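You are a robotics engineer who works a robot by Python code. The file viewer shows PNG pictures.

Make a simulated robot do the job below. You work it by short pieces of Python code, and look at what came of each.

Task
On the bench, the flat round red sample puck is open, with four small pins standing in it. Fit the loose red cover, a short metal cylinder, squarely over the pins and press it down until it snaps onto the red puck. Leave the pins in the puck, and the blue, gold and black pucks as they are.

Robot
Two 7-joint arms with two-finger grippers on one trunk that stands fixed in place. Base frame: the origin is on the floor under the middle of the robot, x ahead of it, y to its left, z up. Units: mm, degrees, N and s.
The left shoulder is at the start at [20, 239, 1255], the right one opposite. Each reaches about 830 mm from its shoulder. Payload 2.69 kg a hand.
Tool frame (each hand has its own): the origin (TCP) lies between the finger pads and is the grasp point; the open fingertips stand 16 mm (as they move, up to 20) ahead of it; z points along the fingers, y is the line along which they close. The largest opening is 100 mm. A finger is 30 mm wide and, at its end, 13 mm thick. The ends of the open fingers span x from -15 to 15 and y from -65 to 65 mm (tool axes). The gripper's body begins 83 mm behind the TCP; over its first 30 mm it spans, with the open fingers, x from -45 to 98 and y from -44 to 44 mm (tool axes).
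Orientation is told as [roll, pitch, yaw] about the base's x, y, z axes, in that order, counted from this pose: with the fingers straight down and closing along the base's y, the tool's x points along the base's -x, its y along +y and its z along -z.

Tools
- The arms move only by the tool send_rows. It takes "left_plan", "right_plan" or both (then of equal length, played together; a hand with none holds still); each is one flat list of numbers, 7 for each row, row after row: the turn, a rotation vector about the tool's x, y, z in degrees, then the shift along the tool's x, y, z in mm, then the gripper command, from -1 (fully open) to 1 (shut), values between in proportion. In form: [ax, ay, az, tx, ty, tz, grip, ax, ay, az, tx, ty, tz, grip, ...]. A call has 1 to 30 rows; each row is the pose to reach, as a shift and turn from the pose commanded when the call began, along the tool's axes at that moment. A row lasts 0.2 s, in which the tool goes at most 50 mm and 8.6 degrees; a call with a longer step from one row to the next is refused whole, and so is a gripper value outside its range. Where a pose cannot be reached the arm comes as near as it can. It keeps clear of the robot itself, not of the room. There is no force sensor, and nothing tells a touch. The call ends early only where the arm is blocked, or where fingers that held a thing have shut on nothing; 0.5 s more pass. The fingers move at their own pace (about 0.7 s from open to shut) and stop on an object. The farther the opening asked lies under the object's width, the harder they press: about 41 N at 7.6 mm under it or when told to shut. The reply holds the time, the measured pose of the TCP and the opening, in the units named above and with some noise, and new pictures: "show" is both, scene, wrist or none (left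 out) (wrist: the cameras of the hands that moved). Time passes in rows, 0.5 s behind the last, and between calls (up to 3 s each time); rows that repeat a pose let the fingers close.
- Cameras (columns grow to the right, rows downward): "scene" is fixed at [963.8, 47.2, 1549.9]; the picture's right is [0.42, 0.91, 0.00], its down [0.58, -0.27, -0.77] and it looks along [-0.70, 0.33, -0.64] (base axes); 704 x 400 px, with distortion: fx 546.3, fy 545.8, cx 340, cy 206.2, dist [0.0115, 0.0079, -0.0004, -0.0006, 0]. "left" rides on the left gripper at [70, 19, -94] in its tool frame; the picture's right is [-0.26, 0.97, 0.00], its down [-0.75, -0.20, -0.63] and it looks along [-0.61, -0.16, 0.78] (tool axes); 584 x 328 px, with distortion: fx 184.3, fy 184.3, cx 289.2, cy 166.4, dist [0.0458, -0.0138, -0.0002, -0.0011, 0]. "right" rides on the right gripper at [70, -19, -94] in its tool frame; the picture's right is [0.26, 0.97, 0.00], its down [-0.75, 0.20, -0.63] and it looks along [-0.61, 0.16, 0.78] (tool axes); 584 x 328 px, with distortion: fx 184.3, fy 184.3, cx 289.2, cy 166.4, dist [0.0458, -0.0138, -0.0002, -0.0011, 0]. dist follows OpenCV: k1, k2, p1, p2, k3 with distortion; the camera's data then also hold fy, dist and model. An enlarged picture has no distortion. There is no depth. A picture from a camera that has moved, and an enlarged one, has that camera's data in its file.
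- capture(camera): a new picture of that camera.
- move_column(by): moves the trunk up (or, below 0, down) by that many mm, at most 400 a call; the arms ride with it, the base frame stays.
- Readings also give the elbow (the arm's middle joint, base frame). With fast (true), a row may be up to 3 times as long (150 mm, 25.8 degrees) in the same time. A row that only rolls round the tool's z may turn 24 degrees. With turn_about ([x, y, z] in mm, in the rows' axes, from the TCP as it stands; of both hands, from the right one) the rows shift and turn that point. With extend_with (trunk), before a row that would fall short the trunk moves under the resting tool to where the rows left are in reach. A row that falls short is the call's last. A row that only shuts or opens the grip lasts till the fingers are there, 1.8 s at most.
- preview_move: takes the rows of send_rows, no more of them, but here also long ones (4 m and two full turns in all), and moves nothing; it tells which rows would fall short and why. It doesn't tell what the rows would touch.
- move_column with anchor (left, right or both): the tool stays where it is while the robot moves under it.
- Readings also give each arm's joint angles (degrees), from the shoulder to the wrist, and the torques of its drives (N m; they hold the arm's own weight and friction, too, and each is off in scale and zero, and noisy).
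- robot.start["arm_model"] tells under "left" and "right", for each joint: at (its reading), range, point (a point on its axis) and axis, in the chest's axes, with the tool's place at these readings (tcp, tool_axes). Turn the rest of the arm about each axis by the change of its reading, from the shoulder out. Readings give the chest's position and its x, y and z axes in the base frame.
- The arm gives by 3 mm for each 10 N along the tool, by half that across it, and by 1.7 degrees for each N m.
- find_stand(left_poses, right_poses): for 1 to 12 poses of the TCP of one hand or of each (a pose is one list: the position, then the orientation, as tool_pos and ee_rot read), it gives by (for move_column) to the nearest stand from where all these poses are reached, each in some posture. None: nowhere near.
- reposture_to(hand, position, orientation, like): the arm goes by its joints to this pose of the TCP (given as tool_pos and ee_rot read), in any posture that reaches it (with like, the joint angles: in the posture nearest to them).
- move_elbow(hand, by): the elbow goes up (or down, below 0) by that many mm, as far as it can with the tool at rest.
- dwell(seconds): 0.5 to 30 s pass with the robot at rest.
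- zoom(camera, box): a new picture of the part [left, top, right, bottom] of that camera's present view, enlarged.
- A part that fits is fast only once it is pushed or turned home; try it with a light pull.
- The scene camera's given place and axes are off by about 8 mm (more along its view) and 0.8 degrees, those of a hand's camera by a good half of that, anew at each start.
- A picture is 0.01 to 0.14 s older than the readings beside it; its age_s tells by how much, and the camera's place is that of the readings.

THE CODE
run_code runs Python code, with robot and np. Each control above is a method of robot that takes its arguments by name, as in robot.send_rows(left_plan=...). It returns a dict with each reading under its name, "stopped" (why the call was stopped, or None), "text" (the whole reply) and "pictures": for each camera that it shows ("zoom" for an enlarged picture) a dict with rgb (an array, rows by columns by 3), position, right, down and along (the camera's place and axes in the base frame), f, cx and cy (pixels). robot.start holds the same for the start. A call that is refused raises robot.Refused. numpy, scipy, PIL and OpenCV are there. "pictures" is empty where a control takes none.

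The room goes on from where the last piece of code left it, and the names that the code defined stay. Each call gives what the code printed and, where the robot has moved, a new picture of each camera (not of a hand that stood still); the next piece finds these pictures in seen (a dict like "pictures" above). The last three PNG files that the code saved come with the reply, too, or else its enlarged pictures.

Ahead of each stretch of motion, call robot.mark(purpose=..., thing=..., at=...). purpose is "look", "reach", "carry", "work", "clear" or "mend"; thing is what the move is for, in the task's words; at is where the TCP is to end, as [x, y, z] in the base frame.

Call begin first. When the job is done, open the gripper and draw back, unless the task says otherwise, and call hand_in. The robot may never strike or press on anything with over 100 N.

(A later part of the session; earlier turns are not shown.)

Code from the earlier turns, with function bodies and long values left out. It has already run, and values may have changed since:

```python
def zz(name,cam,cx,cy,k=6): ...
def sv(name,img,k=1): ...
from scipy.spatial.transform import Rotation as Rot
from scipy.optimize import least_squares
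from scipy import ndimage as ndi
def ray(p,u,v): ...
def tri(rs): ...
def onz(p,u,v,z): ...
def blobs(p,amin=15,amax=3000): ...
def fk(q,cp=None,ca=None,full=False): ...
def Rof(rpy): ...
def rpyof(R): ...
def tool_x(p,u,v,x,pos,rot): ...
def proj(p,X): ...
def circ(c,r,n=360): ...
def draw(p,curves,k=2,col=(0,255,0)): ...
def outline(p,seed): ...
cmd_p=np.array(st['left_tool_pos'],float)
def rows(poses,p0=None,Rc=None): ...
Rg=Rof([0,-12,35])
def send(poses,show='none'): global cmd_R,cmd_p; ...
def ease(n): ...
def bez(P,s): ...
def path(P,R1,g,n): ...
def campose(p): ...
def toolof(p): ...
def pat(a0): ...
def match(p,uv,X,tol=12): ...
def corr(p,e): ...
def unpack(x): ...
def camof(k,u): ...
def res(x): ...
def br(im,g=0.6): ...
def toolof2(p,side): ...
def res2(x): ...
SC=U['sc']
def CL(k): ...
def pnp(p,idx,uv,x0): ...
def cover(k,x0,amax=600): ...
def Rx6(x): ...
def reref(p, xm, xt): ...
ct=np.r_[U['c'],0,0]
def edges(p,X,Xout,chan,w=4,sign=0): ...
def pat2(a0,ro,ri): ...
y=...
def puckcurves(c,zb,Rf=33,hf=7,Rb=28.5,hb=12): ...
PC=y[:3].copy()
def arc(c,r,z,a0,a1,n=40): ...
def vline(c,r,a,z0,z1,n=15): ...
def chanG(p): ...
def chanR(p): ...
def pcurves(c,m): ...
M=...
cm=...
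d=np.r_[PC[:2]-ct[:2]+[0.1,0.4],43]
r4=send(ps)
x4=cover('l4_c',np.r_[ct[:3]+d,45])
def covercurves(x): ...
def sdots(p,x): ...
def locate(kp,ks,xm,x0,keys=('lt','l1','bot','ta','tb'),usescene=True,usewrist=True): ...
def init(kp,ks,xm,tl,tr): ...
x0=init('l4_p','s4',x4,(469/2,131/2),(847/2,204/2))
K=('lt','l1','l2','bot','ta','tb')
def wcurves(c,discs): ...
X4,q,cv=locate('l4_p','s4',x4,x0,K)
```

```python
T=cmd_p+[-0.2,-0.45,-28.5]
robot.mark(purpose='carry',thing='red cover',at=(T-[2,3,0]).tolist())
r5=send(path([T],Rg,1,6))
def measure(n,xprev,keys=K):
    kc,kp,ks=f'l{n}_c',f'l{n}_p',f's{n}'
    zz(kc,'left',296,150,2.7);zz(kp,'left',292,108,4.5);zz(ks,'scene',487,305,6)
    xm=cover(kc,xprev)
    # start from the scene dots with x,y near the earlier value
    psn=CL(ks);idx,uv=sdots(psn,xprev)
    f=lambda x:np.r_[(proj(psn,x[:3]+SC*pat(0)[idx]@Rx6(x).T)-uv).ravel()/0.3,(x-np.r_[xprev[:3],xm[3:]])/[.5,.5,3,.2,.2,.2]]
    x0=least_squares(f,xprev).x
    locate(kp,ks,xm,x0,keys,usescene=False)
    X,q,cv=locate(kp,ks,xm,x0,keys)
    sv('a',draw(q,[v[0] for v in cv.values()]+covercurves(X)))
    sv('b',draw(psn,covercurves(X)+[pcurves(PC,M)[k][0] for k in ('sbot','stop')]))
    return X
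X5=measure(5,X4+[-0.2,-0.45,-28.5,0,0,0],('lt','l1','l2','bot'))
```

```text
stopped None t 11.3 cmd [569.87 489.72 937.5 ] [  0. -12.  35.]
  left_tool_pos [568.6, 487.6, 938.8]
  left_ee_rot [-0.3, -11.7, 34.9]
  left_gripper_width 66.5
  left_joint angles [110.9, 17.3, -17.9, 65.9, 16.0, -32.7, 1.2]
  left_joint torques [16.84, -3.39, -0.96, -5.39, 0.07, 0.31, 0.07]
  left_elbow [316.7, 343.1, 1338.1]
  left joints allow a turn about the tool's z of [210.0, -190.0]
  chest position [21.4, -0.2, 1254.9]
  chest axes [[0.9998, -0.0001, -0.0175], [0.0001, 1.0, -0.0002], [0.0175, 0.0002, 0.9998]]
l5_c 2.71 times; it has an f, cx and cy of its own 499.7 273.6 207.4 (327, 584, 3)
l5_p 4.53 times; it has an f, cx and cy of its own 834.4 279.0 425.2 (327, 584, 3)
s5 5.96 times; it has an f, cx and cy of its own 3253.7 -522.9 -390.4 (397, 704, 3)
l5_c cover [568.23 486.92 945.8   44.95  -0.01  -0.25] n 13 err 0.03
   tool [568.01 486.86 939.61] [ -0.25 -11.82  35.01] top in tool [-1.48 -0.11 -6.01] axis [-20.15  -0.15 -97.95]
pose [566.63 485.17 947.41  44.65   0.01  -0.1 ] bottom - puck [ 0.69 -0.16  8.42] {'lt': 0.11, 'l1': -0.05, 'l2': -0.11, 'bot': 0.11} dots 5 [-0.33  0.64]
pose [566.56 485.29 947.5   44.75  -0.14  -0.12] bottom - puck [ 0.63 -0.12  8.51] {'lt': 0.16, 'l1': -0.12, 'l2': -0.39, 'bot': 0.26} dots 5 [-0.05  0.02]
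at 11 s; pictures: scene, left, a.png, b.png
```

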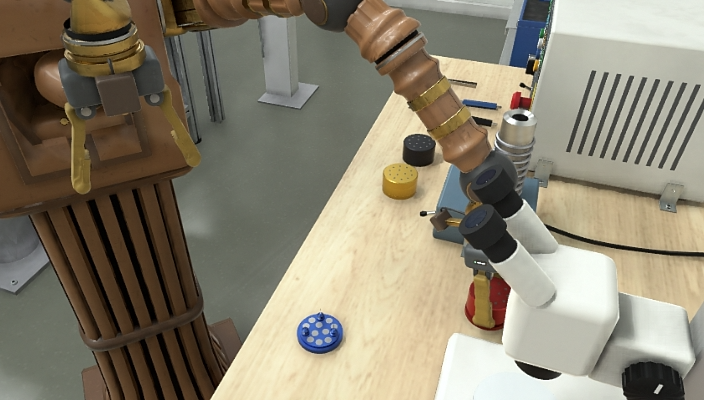

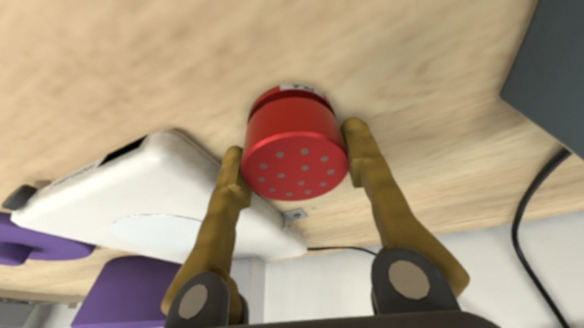

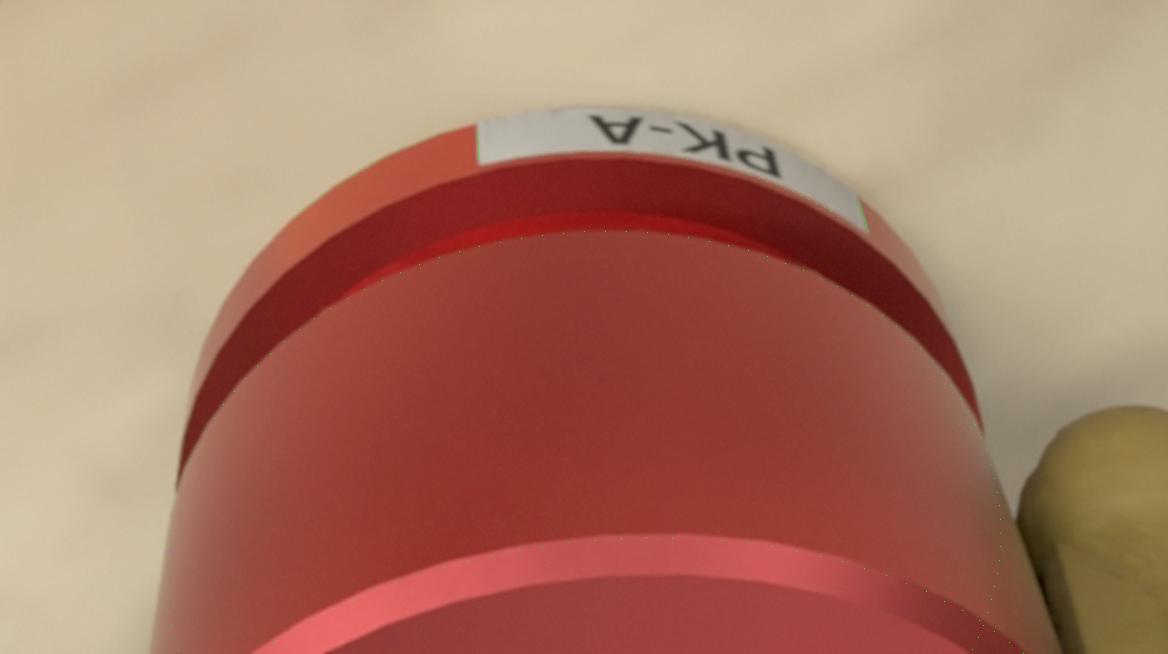

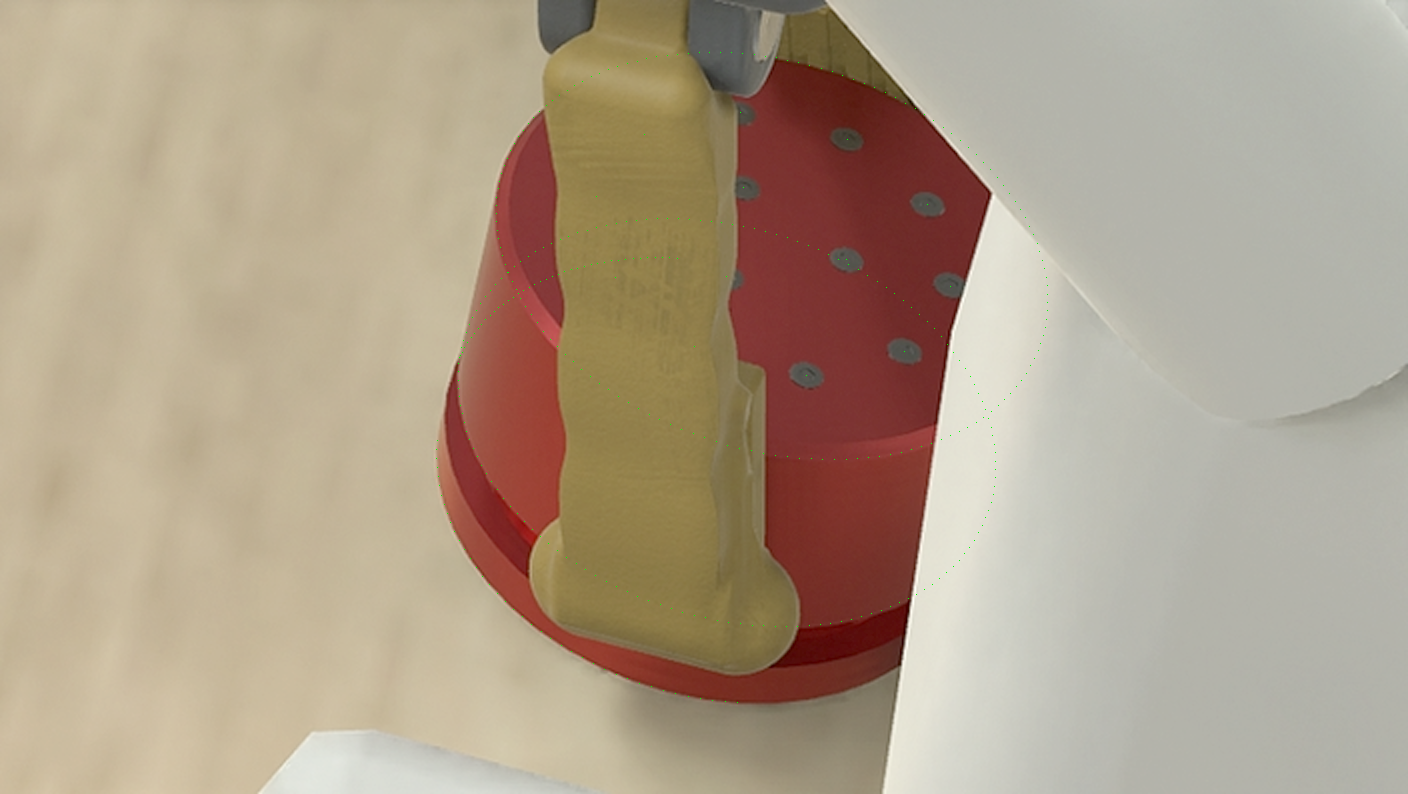

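```python
def pressd(F): return np.array([0,0,-0.15*F])+0.15*F*0.978*Rg[:,2]
A0=cmd_p.copy();seat=A0+[-0.75,0.2,-8.5]
ps=[A0+[-0.5,0.15,-1],A0+[-0.75,0.2,-2.8],A0+[-0.75,0.2,-4.7],A0+[-0.75,0.2,-6.6],seat]+[seat+pressd(F) for F in (7,14,21,27)]
robot.mark(purpose='work',thing='red cover',at=(seat-[2,3,-1]).tolist())
r6=send([(p,Rg,1) for p in ps])
X6=measure(6,X5+[-0.6,0.1,-8,0,0,0],('lt','l1','l2','bot'))
```

```text
stopped None t 13.2 cmd [569.8  490.39 921.07] [  0. -12.  35.]
  left_tool_pos [566.8, 486.1, 935.2]
  left_ee_rot [0.2, -11.7, 34.8]
  left_gripper_width 66.5
  left_joint angles [109.5, 17.2, -17.8, 64.4, 15.9, -33.2, 1.6]
  left_joint torques [7.83, -1.57, 0.27, -1.04, 0.22, -0.04, 0.22]
  left_elbow [317.2, 343.3, 1329.6]
  left joints allow a turn about the tool's z of [210.0, -190.0]
  chest position [19.9, -1.2, 1255.5]
  chest axes [[0.9999, 0.0, -0.0157], [0.0001, 1.0, 0.0012], [0.0157, -0.0012, 0.9999]]
l6_c 2.71 times; it has an f, cx and cy of its own 499.7 273.6 207.4 (327, 584, 3)
l6_p 4.53 times; it has an f, cx and cy of its own 834.4 279.0 425.2 (327, 584, 3)
s6 5.96 times; it has an f, cx and cy of its own 3253.7 -522.9 -390.4 (397, 704, 3)
l6_c cover [567.01 486.41 941.86  44.86   0.19   0.07] n 13 err 0.04
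   tool [566.8  486.4  935.65] [  0.13 -11.92  34.84] top in tool [-1.46 -0.1  -6.04] axis [-20.57  -0.13 -97.86]
pose [566.35 484.84 943.25  44.55   0.22   0.24] bottom - puck [ 0.21 -0.37  4.25] {'lt': 0.1, 'l1': -0.04, 'l2': -0.1, 'bot': 0.13} dots 5 [-1.02 -0.8 ]
pose [566.49 485.08 943.01  44.71  -0.01   0.4 ] bottom - puck [ 0.27 -0.26  4.01] {'lt': 0.19, 'l1': 0.03, 'l2': -0.31, 'bot': 0.32} dots 5 [-0.08  0.02]
at 13 s; pictures: scene, left, a.png, b.png
```

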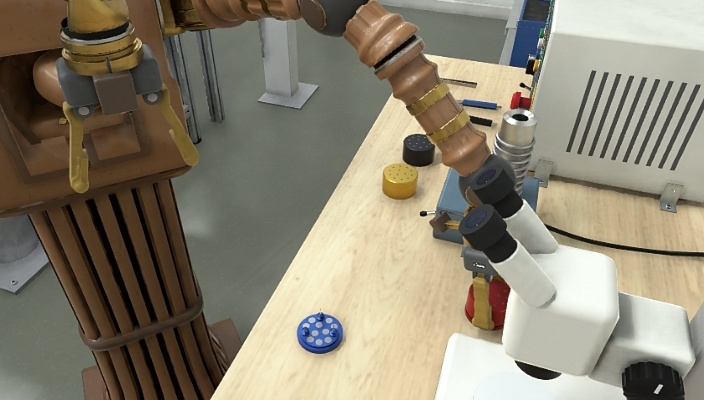

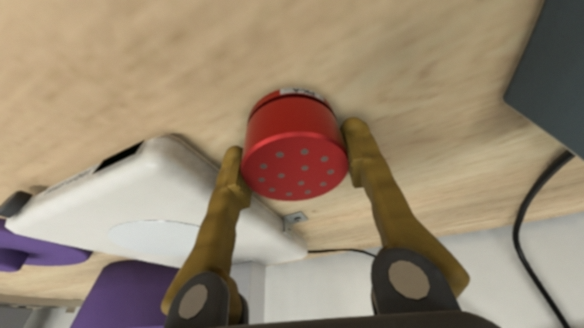

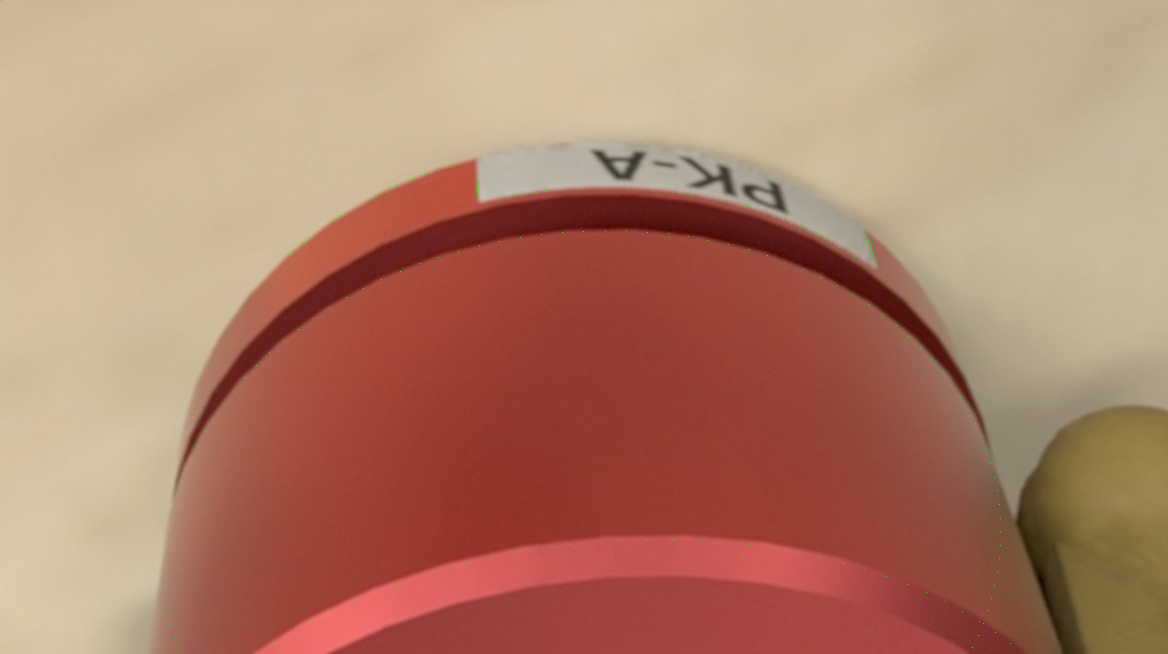

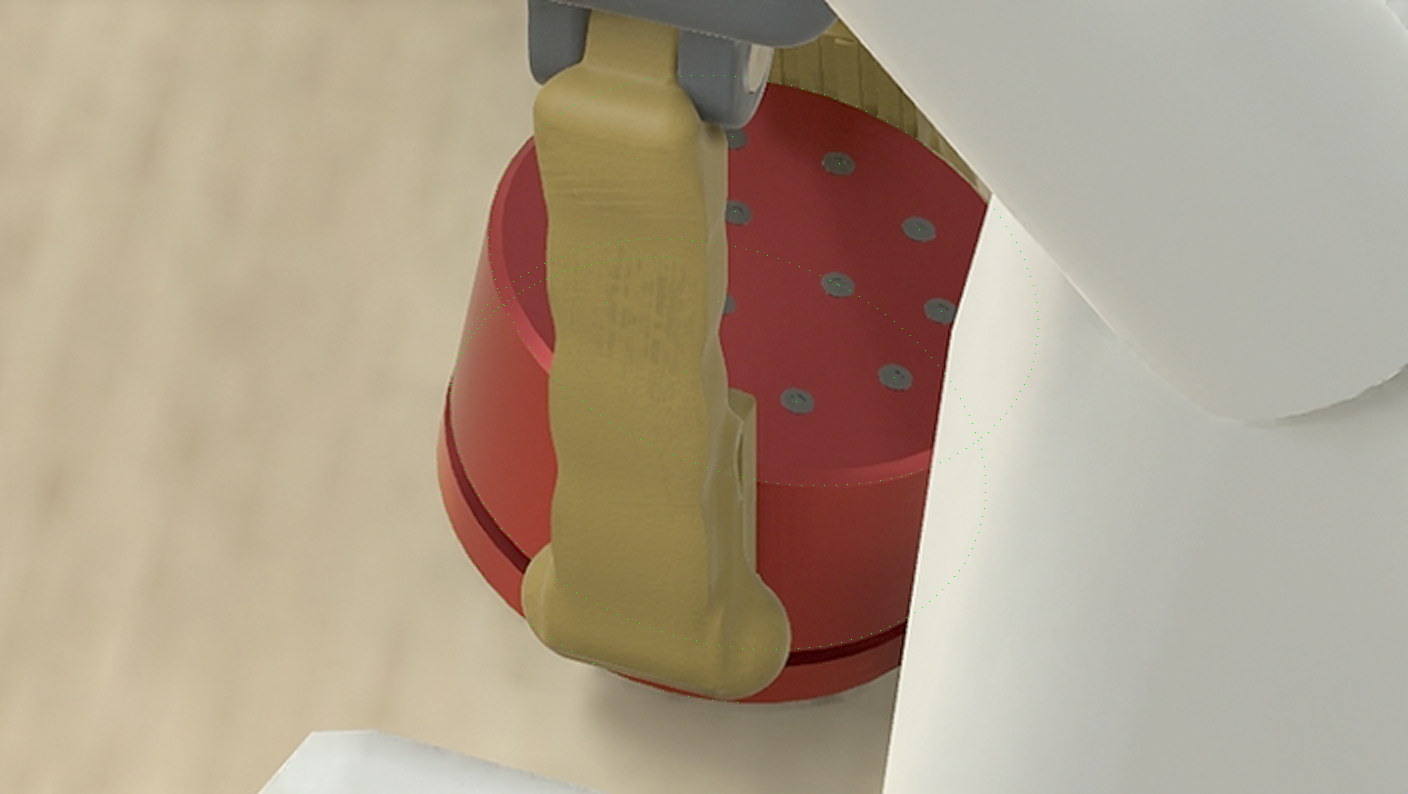

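```python
def wrench(r,ref):
    p,R,J,A=fk(np.array(r['left_joint angles']),r['chest position'],r['chest axes'],True)
    c=p+R@np.array([-1.47,-0.1,-6.0])-[0,0,32.6]
    Jv=np.cross(A,(c-J)/1000);dt=np.array(r['left_joint torques'])-ref
    F3=np.linalg.lstsq(Jv,-dt,rcond=None)[0]
    W=np.linalg.lstsq(np.hstack([Jv,A]),-dt,rcond=None)[0]
    print('dt',dt,'F',F3,'res',Jv@F3+dt,'\n wrench',W)
ref=(np.array(r5['left_joint torques'])*2+np.array(r4['left_joint torques']))/3
wrench(r6,ref)
sv('a',zz('s_gold','scene',405,170,6)['rgb'],2)
sv('b',zz('r_gold','right',535,32,6)['rgb'],2)
sv('c',zz('r6','right',422,164,6)['rgb'],2)
```

```text
dt [-9.07  1.94  1.33  4.41  0.15 -0.31  0.14] F [-1.22 -0.83 18.05] res [0.16 0.41 0.31 0.14 0.16 0.16 0.14] 
 wrench [ 0.62 -0.63 18.09  0.24  0.79  0.07]
s_gold 5.96 times; it has an f, cx and cy of its own 3253.7 -35.2 414.1 (397, 704, 3)
r_gold 5.50 times; it has an f, cx and cy of its own 1013.1 -1047.6 894.4 (327, 584, 3)
r6 6.05 times; it has an f, cx and cy of its own 1114.7 -494.6 178.1 (327, 584, 3)
at 13 s; pictures: a.png, b.png, c.png
```

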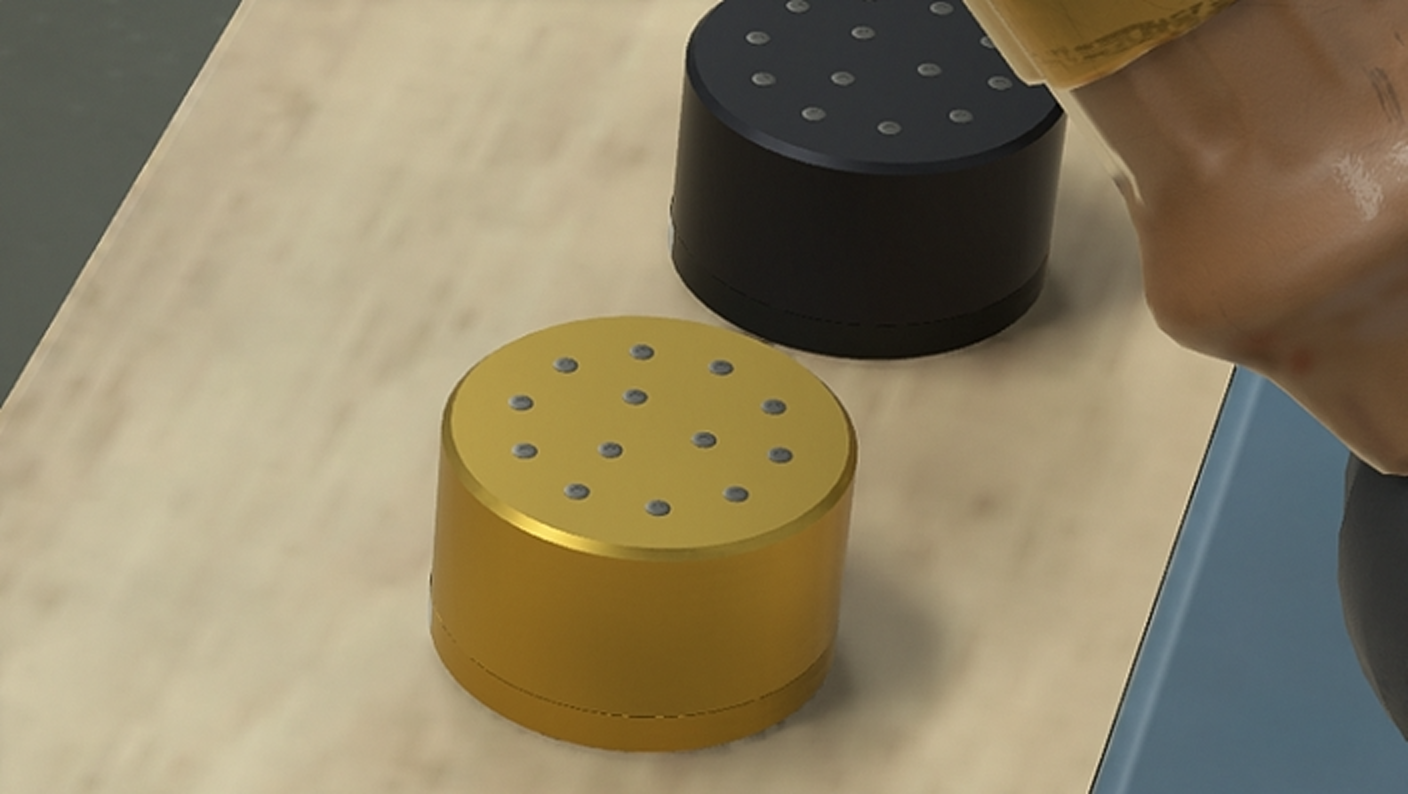

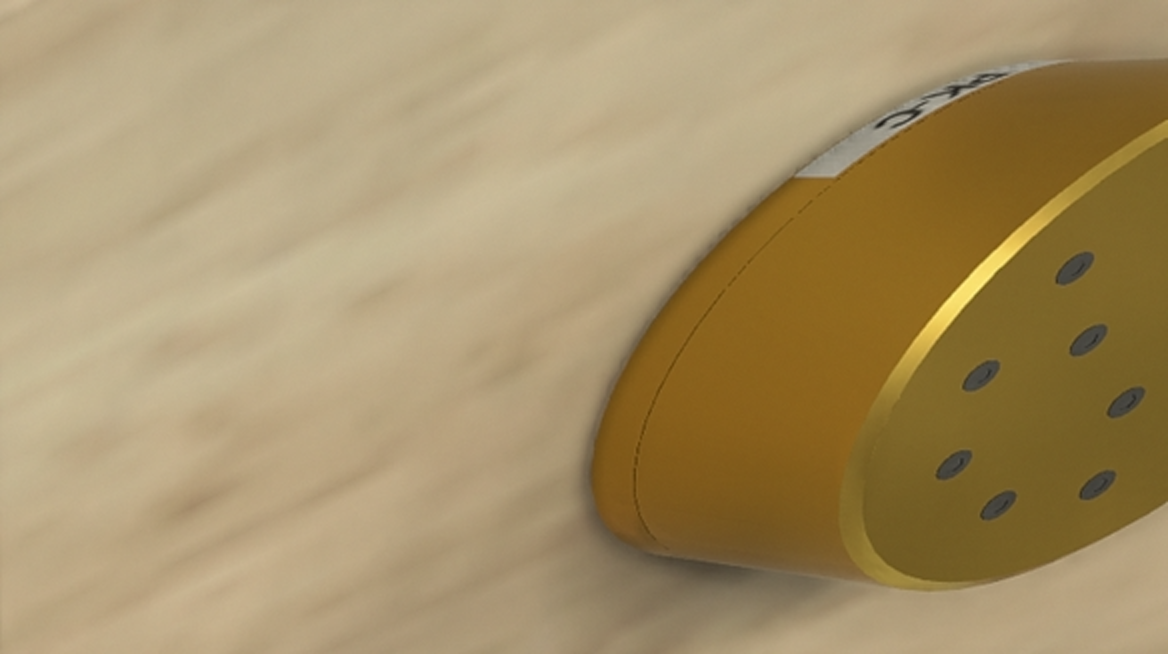

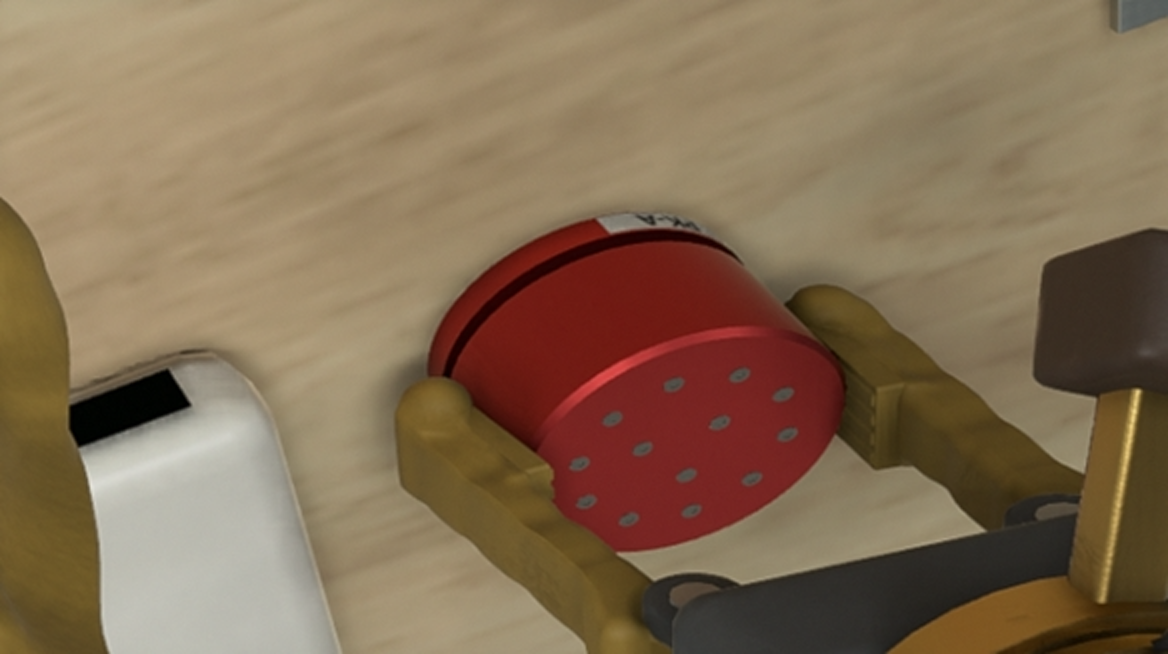

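```python
robot.mark(purpose='work',thing='red cover',at=[566.5,486.3,931])
A1=cmd_p.copy()
r7=send([(A1+np.r_[np.array([-0.1,1.0])*min(1,s*1.7),-10*s],Rg,1) for s in (0.2,0.4,0.6,0.8,1.0)])
wrench(r7,ref)
X7=measure(7,X6+[0,0,-2,0,0,0],('lt','l1','l2','bot'))
```

```text
stopped None t 14.5 cmd [569.7  491.39 911.07] [  0. -12.  35.]
  left_tool_pos [569.5, 488.1, 933.1]
  left_ee_rot [-0.4, -12.4, 34.9]
  left_gripper_width 66.5
  left_joint angles [108.8, 18.0, -17.2, 63.6, 16.1, -32.7, 1.1]
  left_joint torques [-0.18, 1.21, 0.65, 3.82, 0.03, -0.61, 0.07]
  left_elbow [316.4, 343.8, 1325.6]
  left joints allow a turn about the tool's z of [210.0, -190.0]
  chest position [19.4, -2.7, 1255.3]
  chest axes [[0.9999, 0.0, -0.0146], [0.0001, 1.0, 0.0025], [0.0146, -0.0025, 0.9999]]
dt [-17.08   4.72   1.71   9.27  -0.04  -0.88  -0.01] F [ 0.9  -2.09 32.08] res [0.43 1.09 0.89 0.42 0.3  0.51 0.01] 
 wrench [ 7.21 -1.67 32.15  0.76  2.59  0.63]
l7_c 2.71 times; it has an f, cx and cy of its own 499.7 273.6 207.4 (327, 584, 3)
l7_p 4.53 times; it has an f, cx and cy of its own 834.4 279.0 425.2 (327, 584, 3)
s7 5.96 times; it has an f, cx and cy of its own 3253.7 -522.9 -390.4 (397, 704, 3)
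l7_c cover [569.4  487.73 940.06  45.3   -1.86   2.91] n 13 err 0.04
   tool [569.11 487.68 933.42] [ -0.39 -12.32  34.97] top in tool [-1.68 -0.17 -6.43] axis [-27.17  -0.9  -96.23]
pose [567.81 486.28 941.09  44.97  -1.82   3.07] bottom - puck [ 0.07 -0.09  2.16] {'lt': 0.11, 'l1': 0.01, 'l2': -0.09, 'bot': 0.09} dots 5 [-1.21 -0.46]
pose [567.92 486.57 940.91  45.14  -2.17   3.26] bottom - puck [0.07 0.   1.99] {'lt': 0.13, 'l1': -0.05, 'l2': -0.38, 'bot': 0.33} dots 5 [-0.18  0.07]
at 15 s; pictures: scene, a.png, b.png
```

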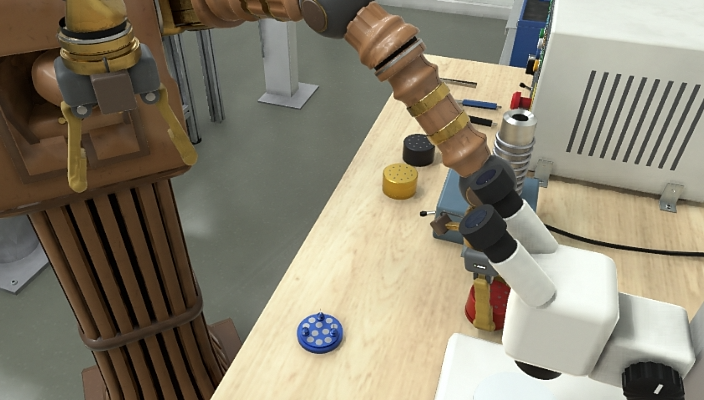

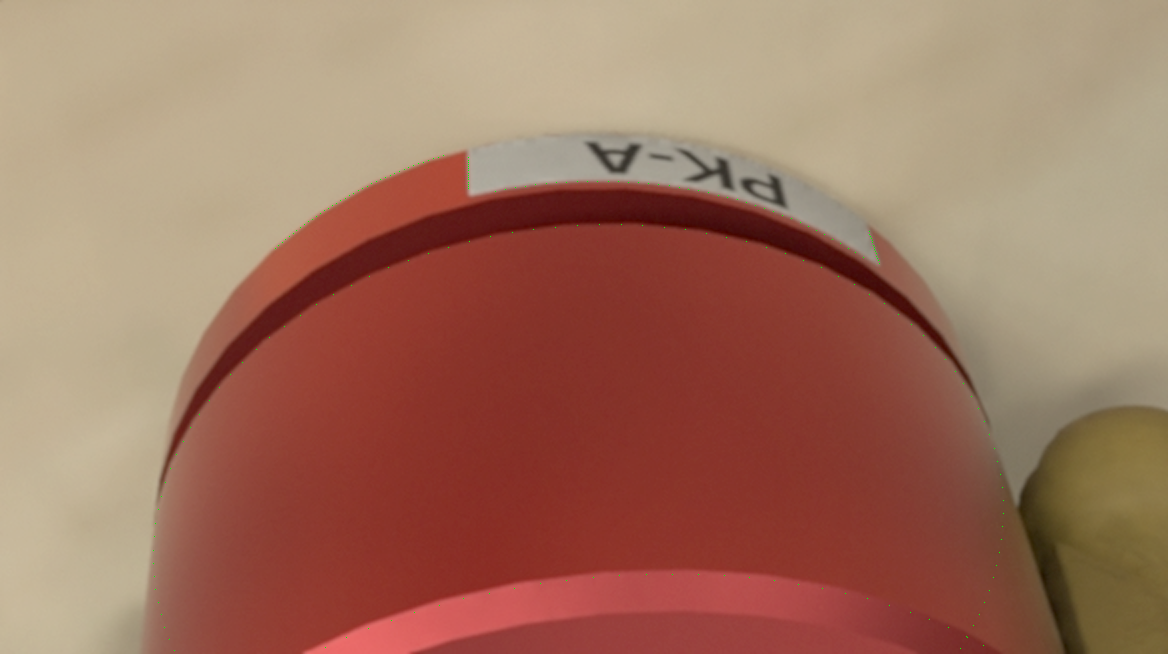

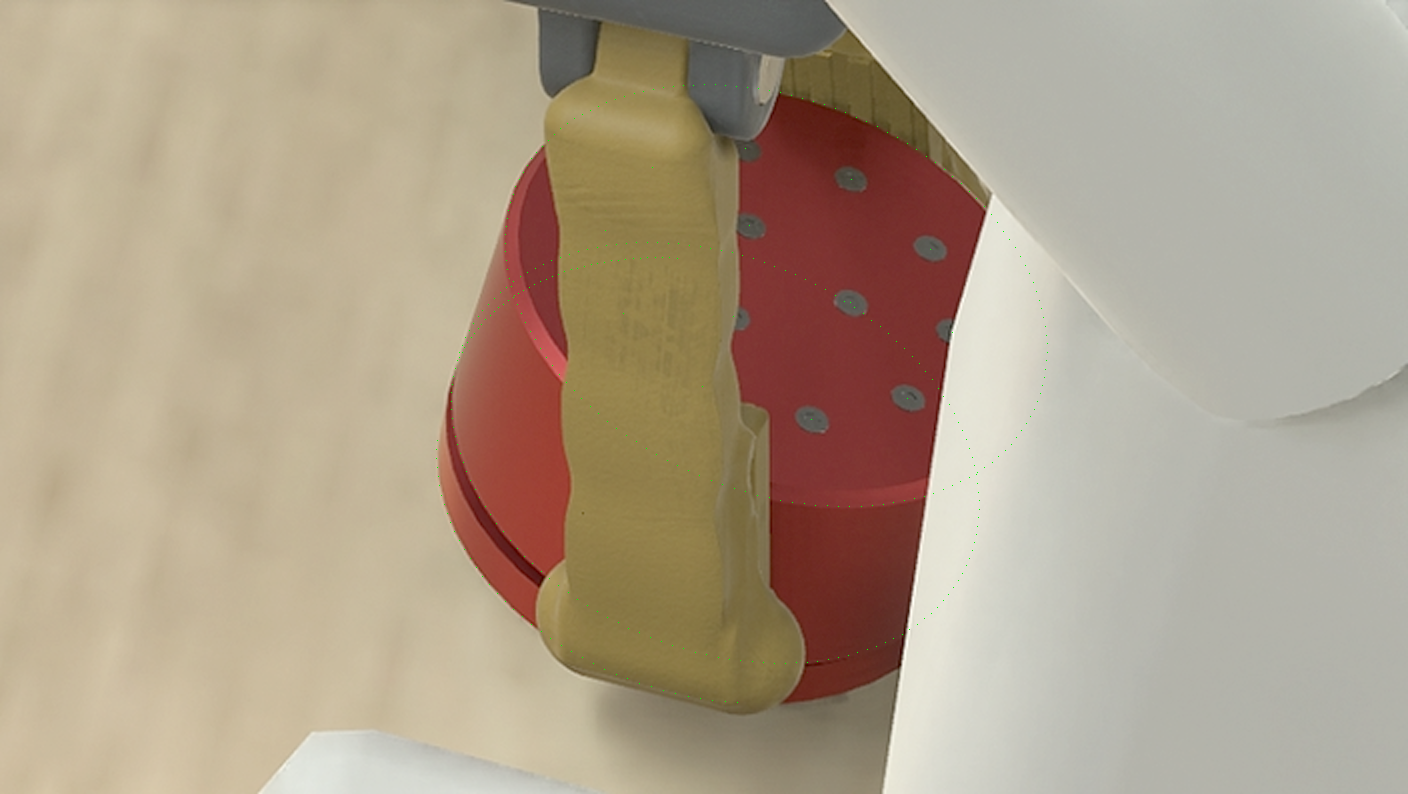

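```python
robot.mark(purpose='mend',thing='red cover',at=[568.3,487.3,933.5])
T=np.array([570.1,490.3,931.6]);A2=cmd_p.copy()
r8=send([(A2+(T-A2)*s,Rg,1) for s in (0.2,0.5,0.8,0.95,1.0)])
wrench(r8,ref)
X8=measure(8,X7+[-0.8,-0.6,0.3,0,0,0],('lt','l1','l2','bot'))
```

```text
stopped None t 15.8 cmd [570.1 490.3 931.6] [  0. -12.  35.]
  left_tool_pos [568.4, 488.9, 931.7]
  left_ee_rot [-0.3, -12.1, 35.0]
  left_gripper_width 66.5
  left_joint angles [109.9, 17.6, -17.4, 65.3, 15.9, -32.1, 1.2]
  left_joint torques [15.91, -3.02, -1.54, -4.25, 0.0, 0.04, 0.14]
  left_elbow [314.0, 347.4, 1333.3]
  left joints allow a turn about the tool's z of [210.0, -190.0]
  chest position [22.1, -0.6, 1255.5]
  chest axes [[0.9998, 0.0, -0.0174], [0.0, 1.0, -0.0001], [0.0174, 0.0001, 0.9998]]
dt [-0.99  0.49 -0.48  1.2  -0.07 -0.23  0.06] F [ 2.23 -0.05  0.52] res [ 0.04 -0.09 -0.08  0.16  0.1   0.21  0.07] 
 wrench [ 3.96  1.09  0.31 -0.42  0.52 -0.13]
l8_c 2.71 times; it has an f, cx and cy of its own 499.7 273.6 207.4 (327, 584, 3)
l8_p 4.53 times; it has an f, cx and cy of its own 834.4 279.0 425.2 (327, 584, 3)
s8 5.96 times; it has an f, cx and cy of its own 3253.7 -522.9 -390.4 (397, 704, 3)
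l8_c cover [568.05 487.39 939.18  45.29  -1.87   3.22] n 13 err 0.04
   tool [567.75 487.35 932.52] [ -0.22 -12.09  34.91] top in tool [-1.66 -0.16 -6.45] axis [-27.23  -0.91 -96.22]
pose [567.88 486.26 941.19  45.06  -1.84   3.36] bottom - puck [-0.02 -0.12  2.27] {'lt': 0.09, 'l1': -0.04, 'l2': -0.1, 'bot': 0.1} dots 5 [1.22 3.04]
pose [567.44 486.08 941.87  45.08  -1.75   3.01] bottom - puck [-0.27 -0.25  2.93] {'lt': 0.14, 'l1': -0.4, 'l2': -0.55, 'bot': 0.16} dots 5 [0.06 0.02]
at 16 s; pictures: scene, a.png, b.png
```

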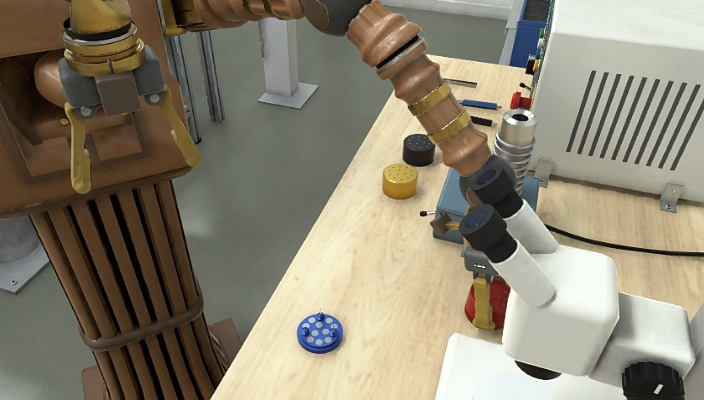

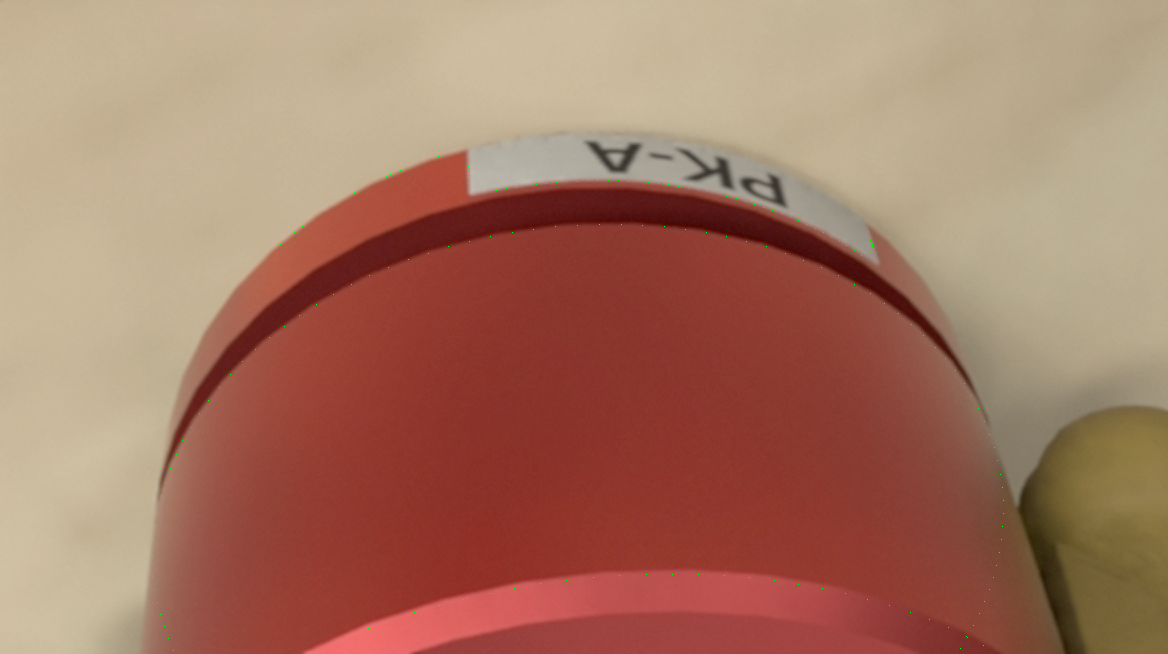

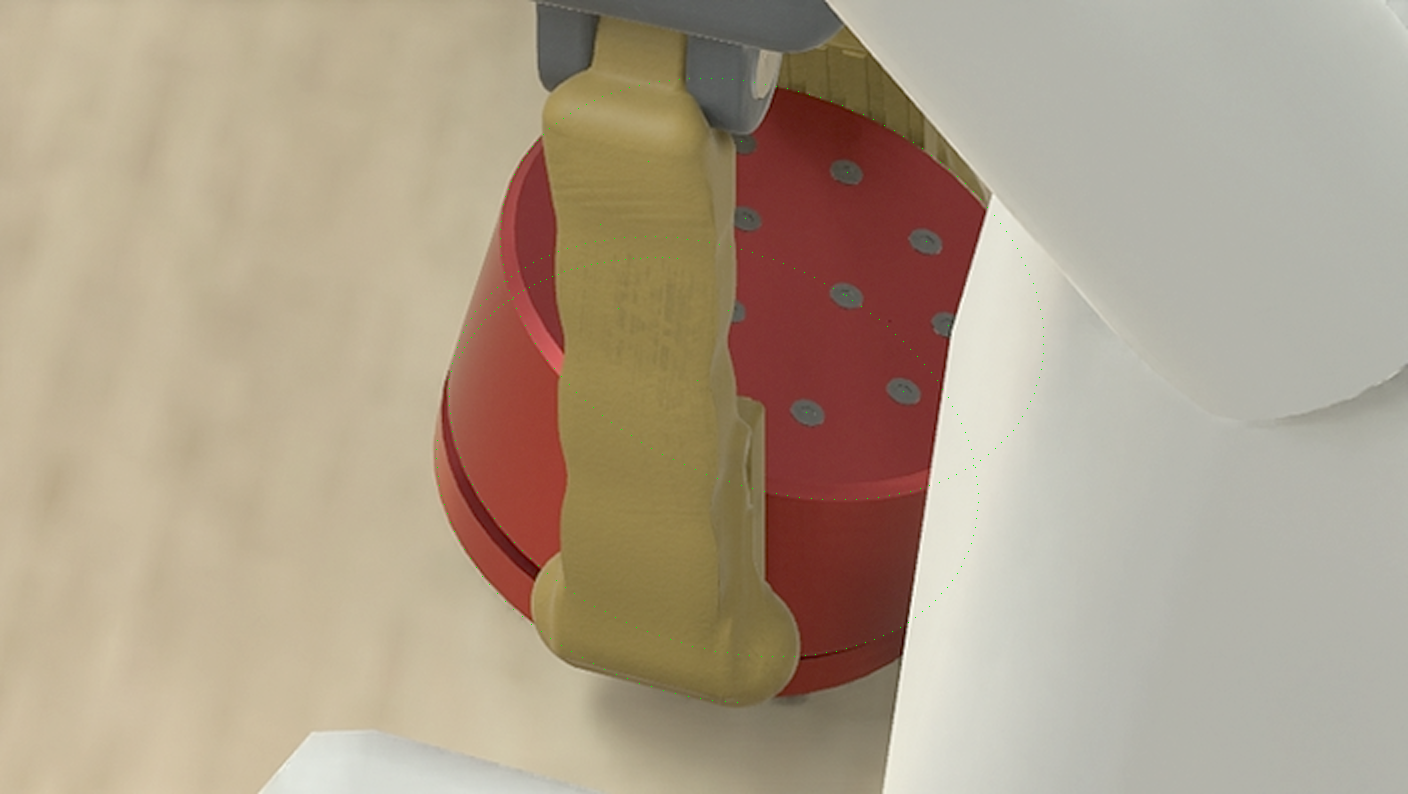

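```python
robot.mark(purpose='work',thing='red cover',at=[566.3,486.3,931])
rv=-1.1*np.radians([-1.85,3.2,0]);Rl=Rot.from_rotvec(rv).as_matrix()@Rg
A3=cmd_p.copy();lev=np.array([569.0,489.65,928.65]);ps=[]
for s,dz,pull in [(0.25,1,0),(0.5,2.5,.2),(0.8,5,.5),(1,8,1),(1,11,1),(1,14,1),(1,17,1),(1,20,1)]:
    ps.append((A3+(lev-A3)*s+[-0.5*pull,-0.25*pull,-dz],Rot.from_rotvec(rv*s).as_matrix()@Rg,1))
r9=send(ps)
wrench(r9,ref)
X9=measure(9,np.array([566.3,485.5,939.8,45,0,0]),('lt','l1','l2','bot'))
```

```text
stopped None t 17.7 cmd [568.5  489.4  908.65] [ -0.37 -16.05  35.09]
  left_tool_pos [567.1, 485.5, 931.0]
  left_ee_rot [-0.5, -16.2, 35.0]
  left_gripper_width 66.5
  left_joint angles [110.6, 17.4, -16.9, 69.2, 16.1, -24.9, 0.7]
  left_joint torques [-0.73, -2.61, 4.63, 2.98, 0.56, -0.89, 0.15]
  left_elbow [314.9, 339.7, 1335.6]
  left joints allow a turn about the tool's z of [220.0, -190.0]
  chest position [17.2, -2.2, 1255.4]
  chest axes [[0.9999, 0.0, -0.0135], [0.0, 1.0, 0.0021], [0.0135, -0.0021, 0.9999]]
dt [-17.63   0.9    5.69   8.43   0.49  -1.16   0.07] F [-5.91  3.73 37.21] res [ 0.22  0.42  0.39  0.3  -0.13  0.44  0.02] 
 wrench [-1.64  4.44 37.18  0.11  1.64  0.45]
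l9_c 2.71 times; it has an f, cx and cy of its own 499.7 273.6 207.4 (327, 584, 3)
l9_p 4.53 times; it has an f, cx and cy of its own 834.4 279.0 425.2 (327, 584, 3)
s9 5.96 times; it has an f, cx and cy of its own 3253.7 -522.9 -390.4 (397, 704, 3)
l9_c cover [566.37 486.29 938.63  45.36   0.12  -0.09] n 13 err 0.05
   tool [566.47 486.48 931.96] [ -0.49 -16.29  34.98] top in tool [-1.68 -0.16 -6.46] axis [-27.8   -0.9  -96.05]
pose [565.86 485.04 939.37  45.12   0.17   0.01] bottom - puck [-0.14 -0.2   0.37] {'lt': 0.03, 'l1': 0.04, 'l2': -0.1, 'bot': 0.1} dots 8 [4.6  2.51]
pose [565.34 483.93 940.07  45.29   2.03  -0.75] bottom - puck [-0.23 -0.25  1.09] {'lt': -0.18, 'l1': -0.28, 'l2': -0.07, 'bot': -0.25} dots 8 [ 0.37 -0.3 ]
at 18 s; pictures: scene, right, left, a.png, b.png
```

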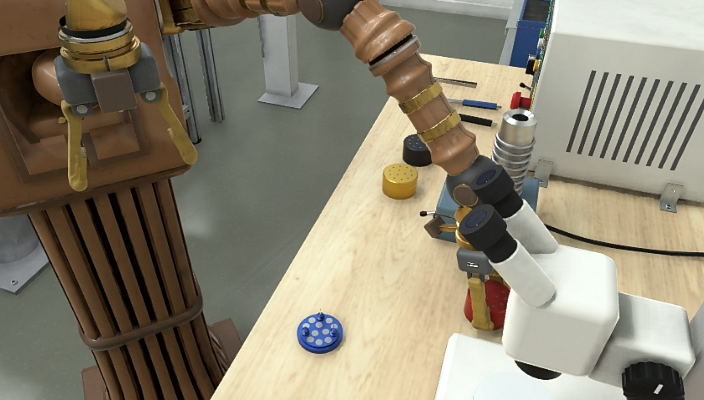

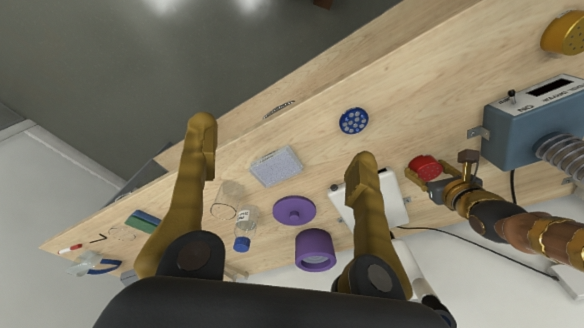

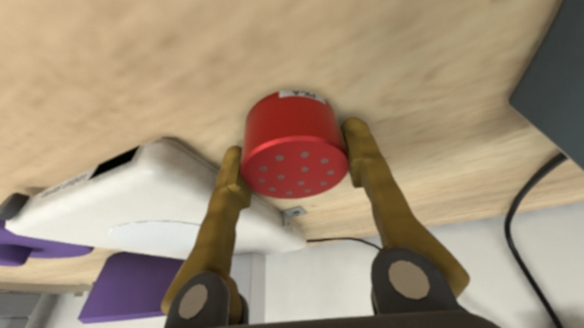

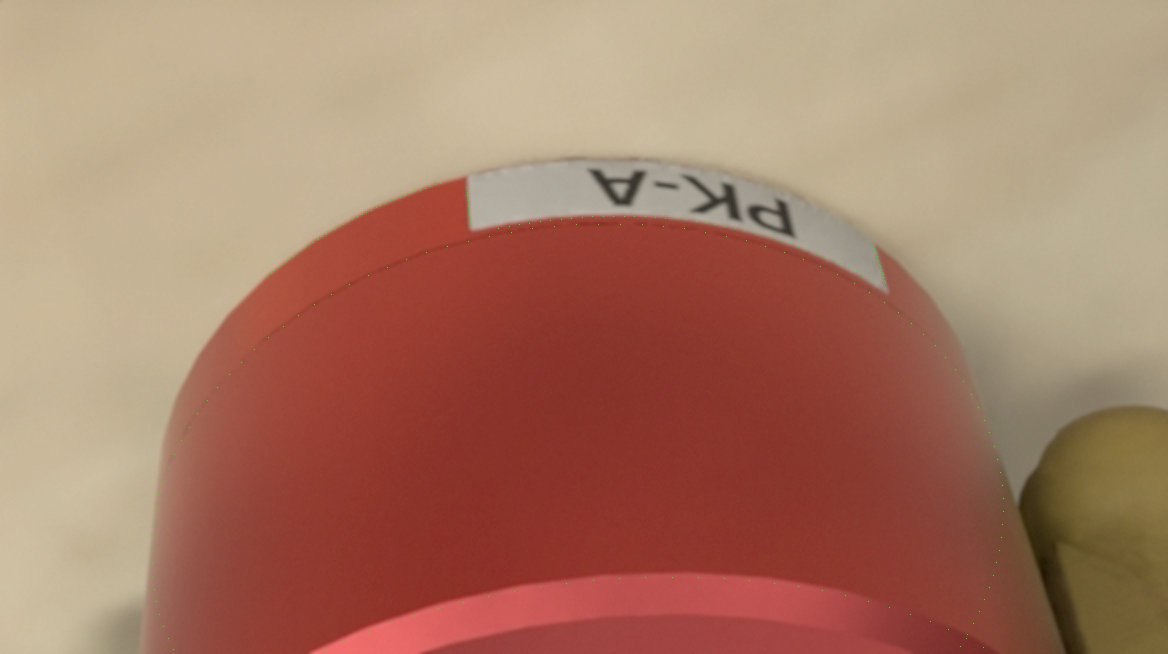

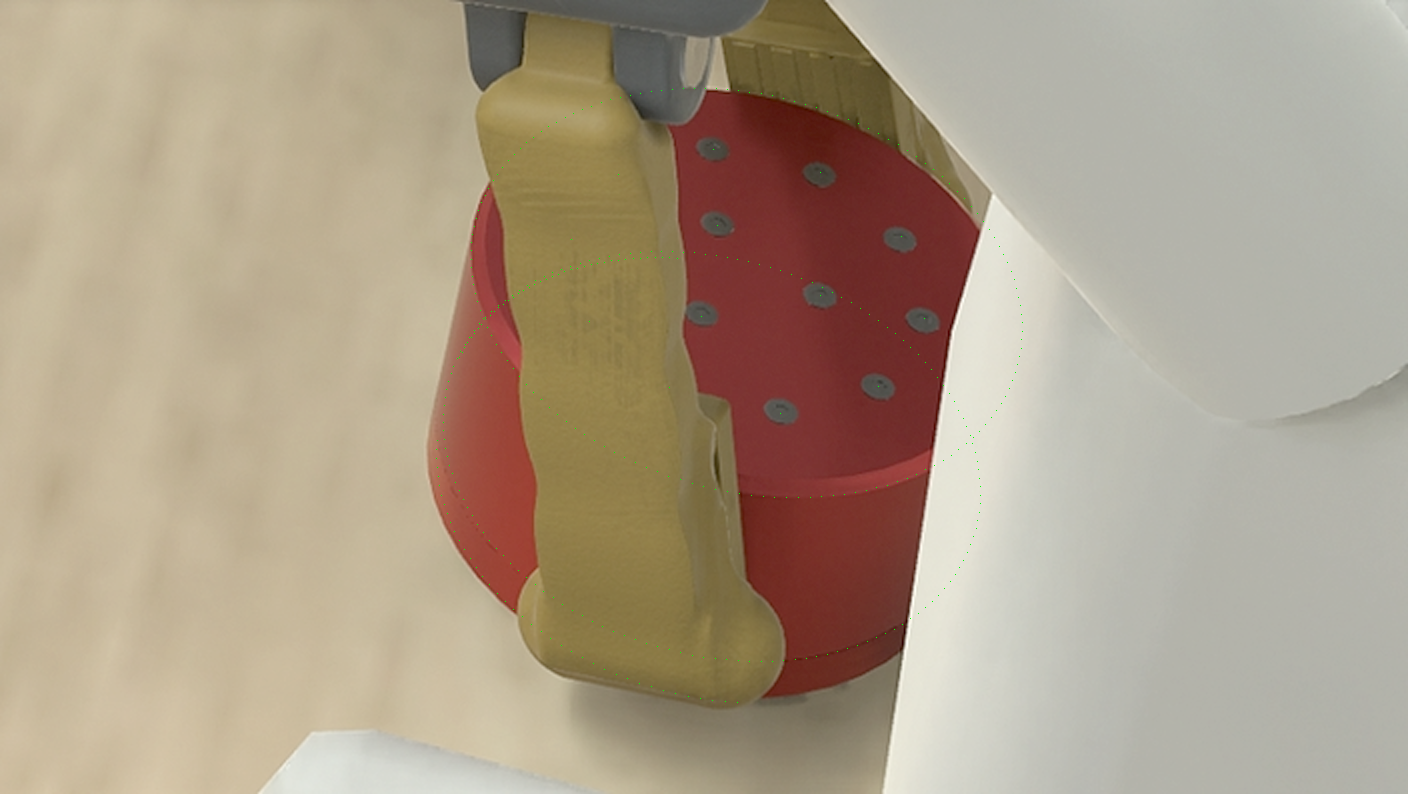

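```python
robot.mark(purpose='work',thing='red cover',at=[566,486,936.5])
A4=cmd_p.copy();T=np.array([568.3,489.6,933.8])
r10=send([(A4+(T-A4)*s,Rl,1) for s in (0.15,0.42,0.68,0.84,0.95,1.0)])
wrench(r10,ref)
X10=measure(10,np.array([565,485,944,45,0,0]),('lt','l1','l2','bot'))
sv('a',draw(CL('l10_p'),[]));sv('b',draw(CL('s10'),[pcurves(PC,M)['sbot'][0]]))
sv('c',br(zz('r10','right',422,164,6)['rgb'],.7),2)
```

```text
stopped None t 19.2 cmd [568.3 489.6 933.8] [ -0.37 -16.05  35.09]
  left_tool_pos [568.0, 486.9, 933.8]
  left_ee_rot [-0.5, -15.7, 35.0]
  left_gripper_width 66.5
  left_joint angles [111.9, 17.2, -17.1, 70.6, 15.9, -25.0, 0.7]
  left_joint torques [18.62, -3.32, -1.62, -5.06, 0.03, 0.46, 0.11]
  left_elbow [315.5, 343.7, 1343.8]
  left joints allow a turn about the tool's z of [220.0, -190.0]
  chest position [22.3, 0.2, 1254.5]
  chest axes [[0.9998, 0.0001, -0.0174], [-0.0001, 1.0, -0.0001], [0.0174, 0.0001, 0.9998]]
dt [ 1.72  0.19 -0.56  0.39 -0.04  0.19  0.03] F [ 3.1   0.46 -4.91] res [0.16 0.1  0.11 0.38 0.1  0.53 0.04] 
 wrench [ 7.54  2.22 -5.1  -0.47  1.57  0.09]
l10_c 2.71 times; it has an f, cx and cy of its own 499.7 273.6 207.4 (327, 584, 3)
l10_p 4.53 times; it has an f, cx and cy of its own 834.4 279.0 425.2 (327, 584, 3)
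s10 5.96 times; it has an f, cx and cy of its own 3253.7 -522.9 -390.4 (397, 704, 3)
l10_c cover [567.27 486.87 940.37  45.47  -0.15   0.29] n 13 err 0.04
   tool [567.31 487.05 933.7 ] [ -0.49 -15.82  35.11] top in tool [-1.69 -0.18 -6.45] axis [-27.8   -0.9  -96.05]
pose [566.16 485.24 939.05  45.16  -0.05   0.36] bottom - puck [-0.05 -0.12  0.05] {'lt': 0.05, 'l1': 0.03, 'l2': -0.08, 'bot': 0.08} dots 8 [ 1.68 10.53]
pose [564.65 485.31 941.39  45.12  -1.21   0.02] bottom - puck [-1.36 -0.71  2.4 ] {'lt': -0.03, 'l1': -2.45, 'l2': -1.59, 'bot': 0.47} dots 8 [-0.31  0.36]
r10 6.05 times; it has an f, cx and cy of its own 1114.7 -494.6 178.1 (327, 584, 3)
at 19 s; pictures: scene, right, a.png, b.png, c.png
```

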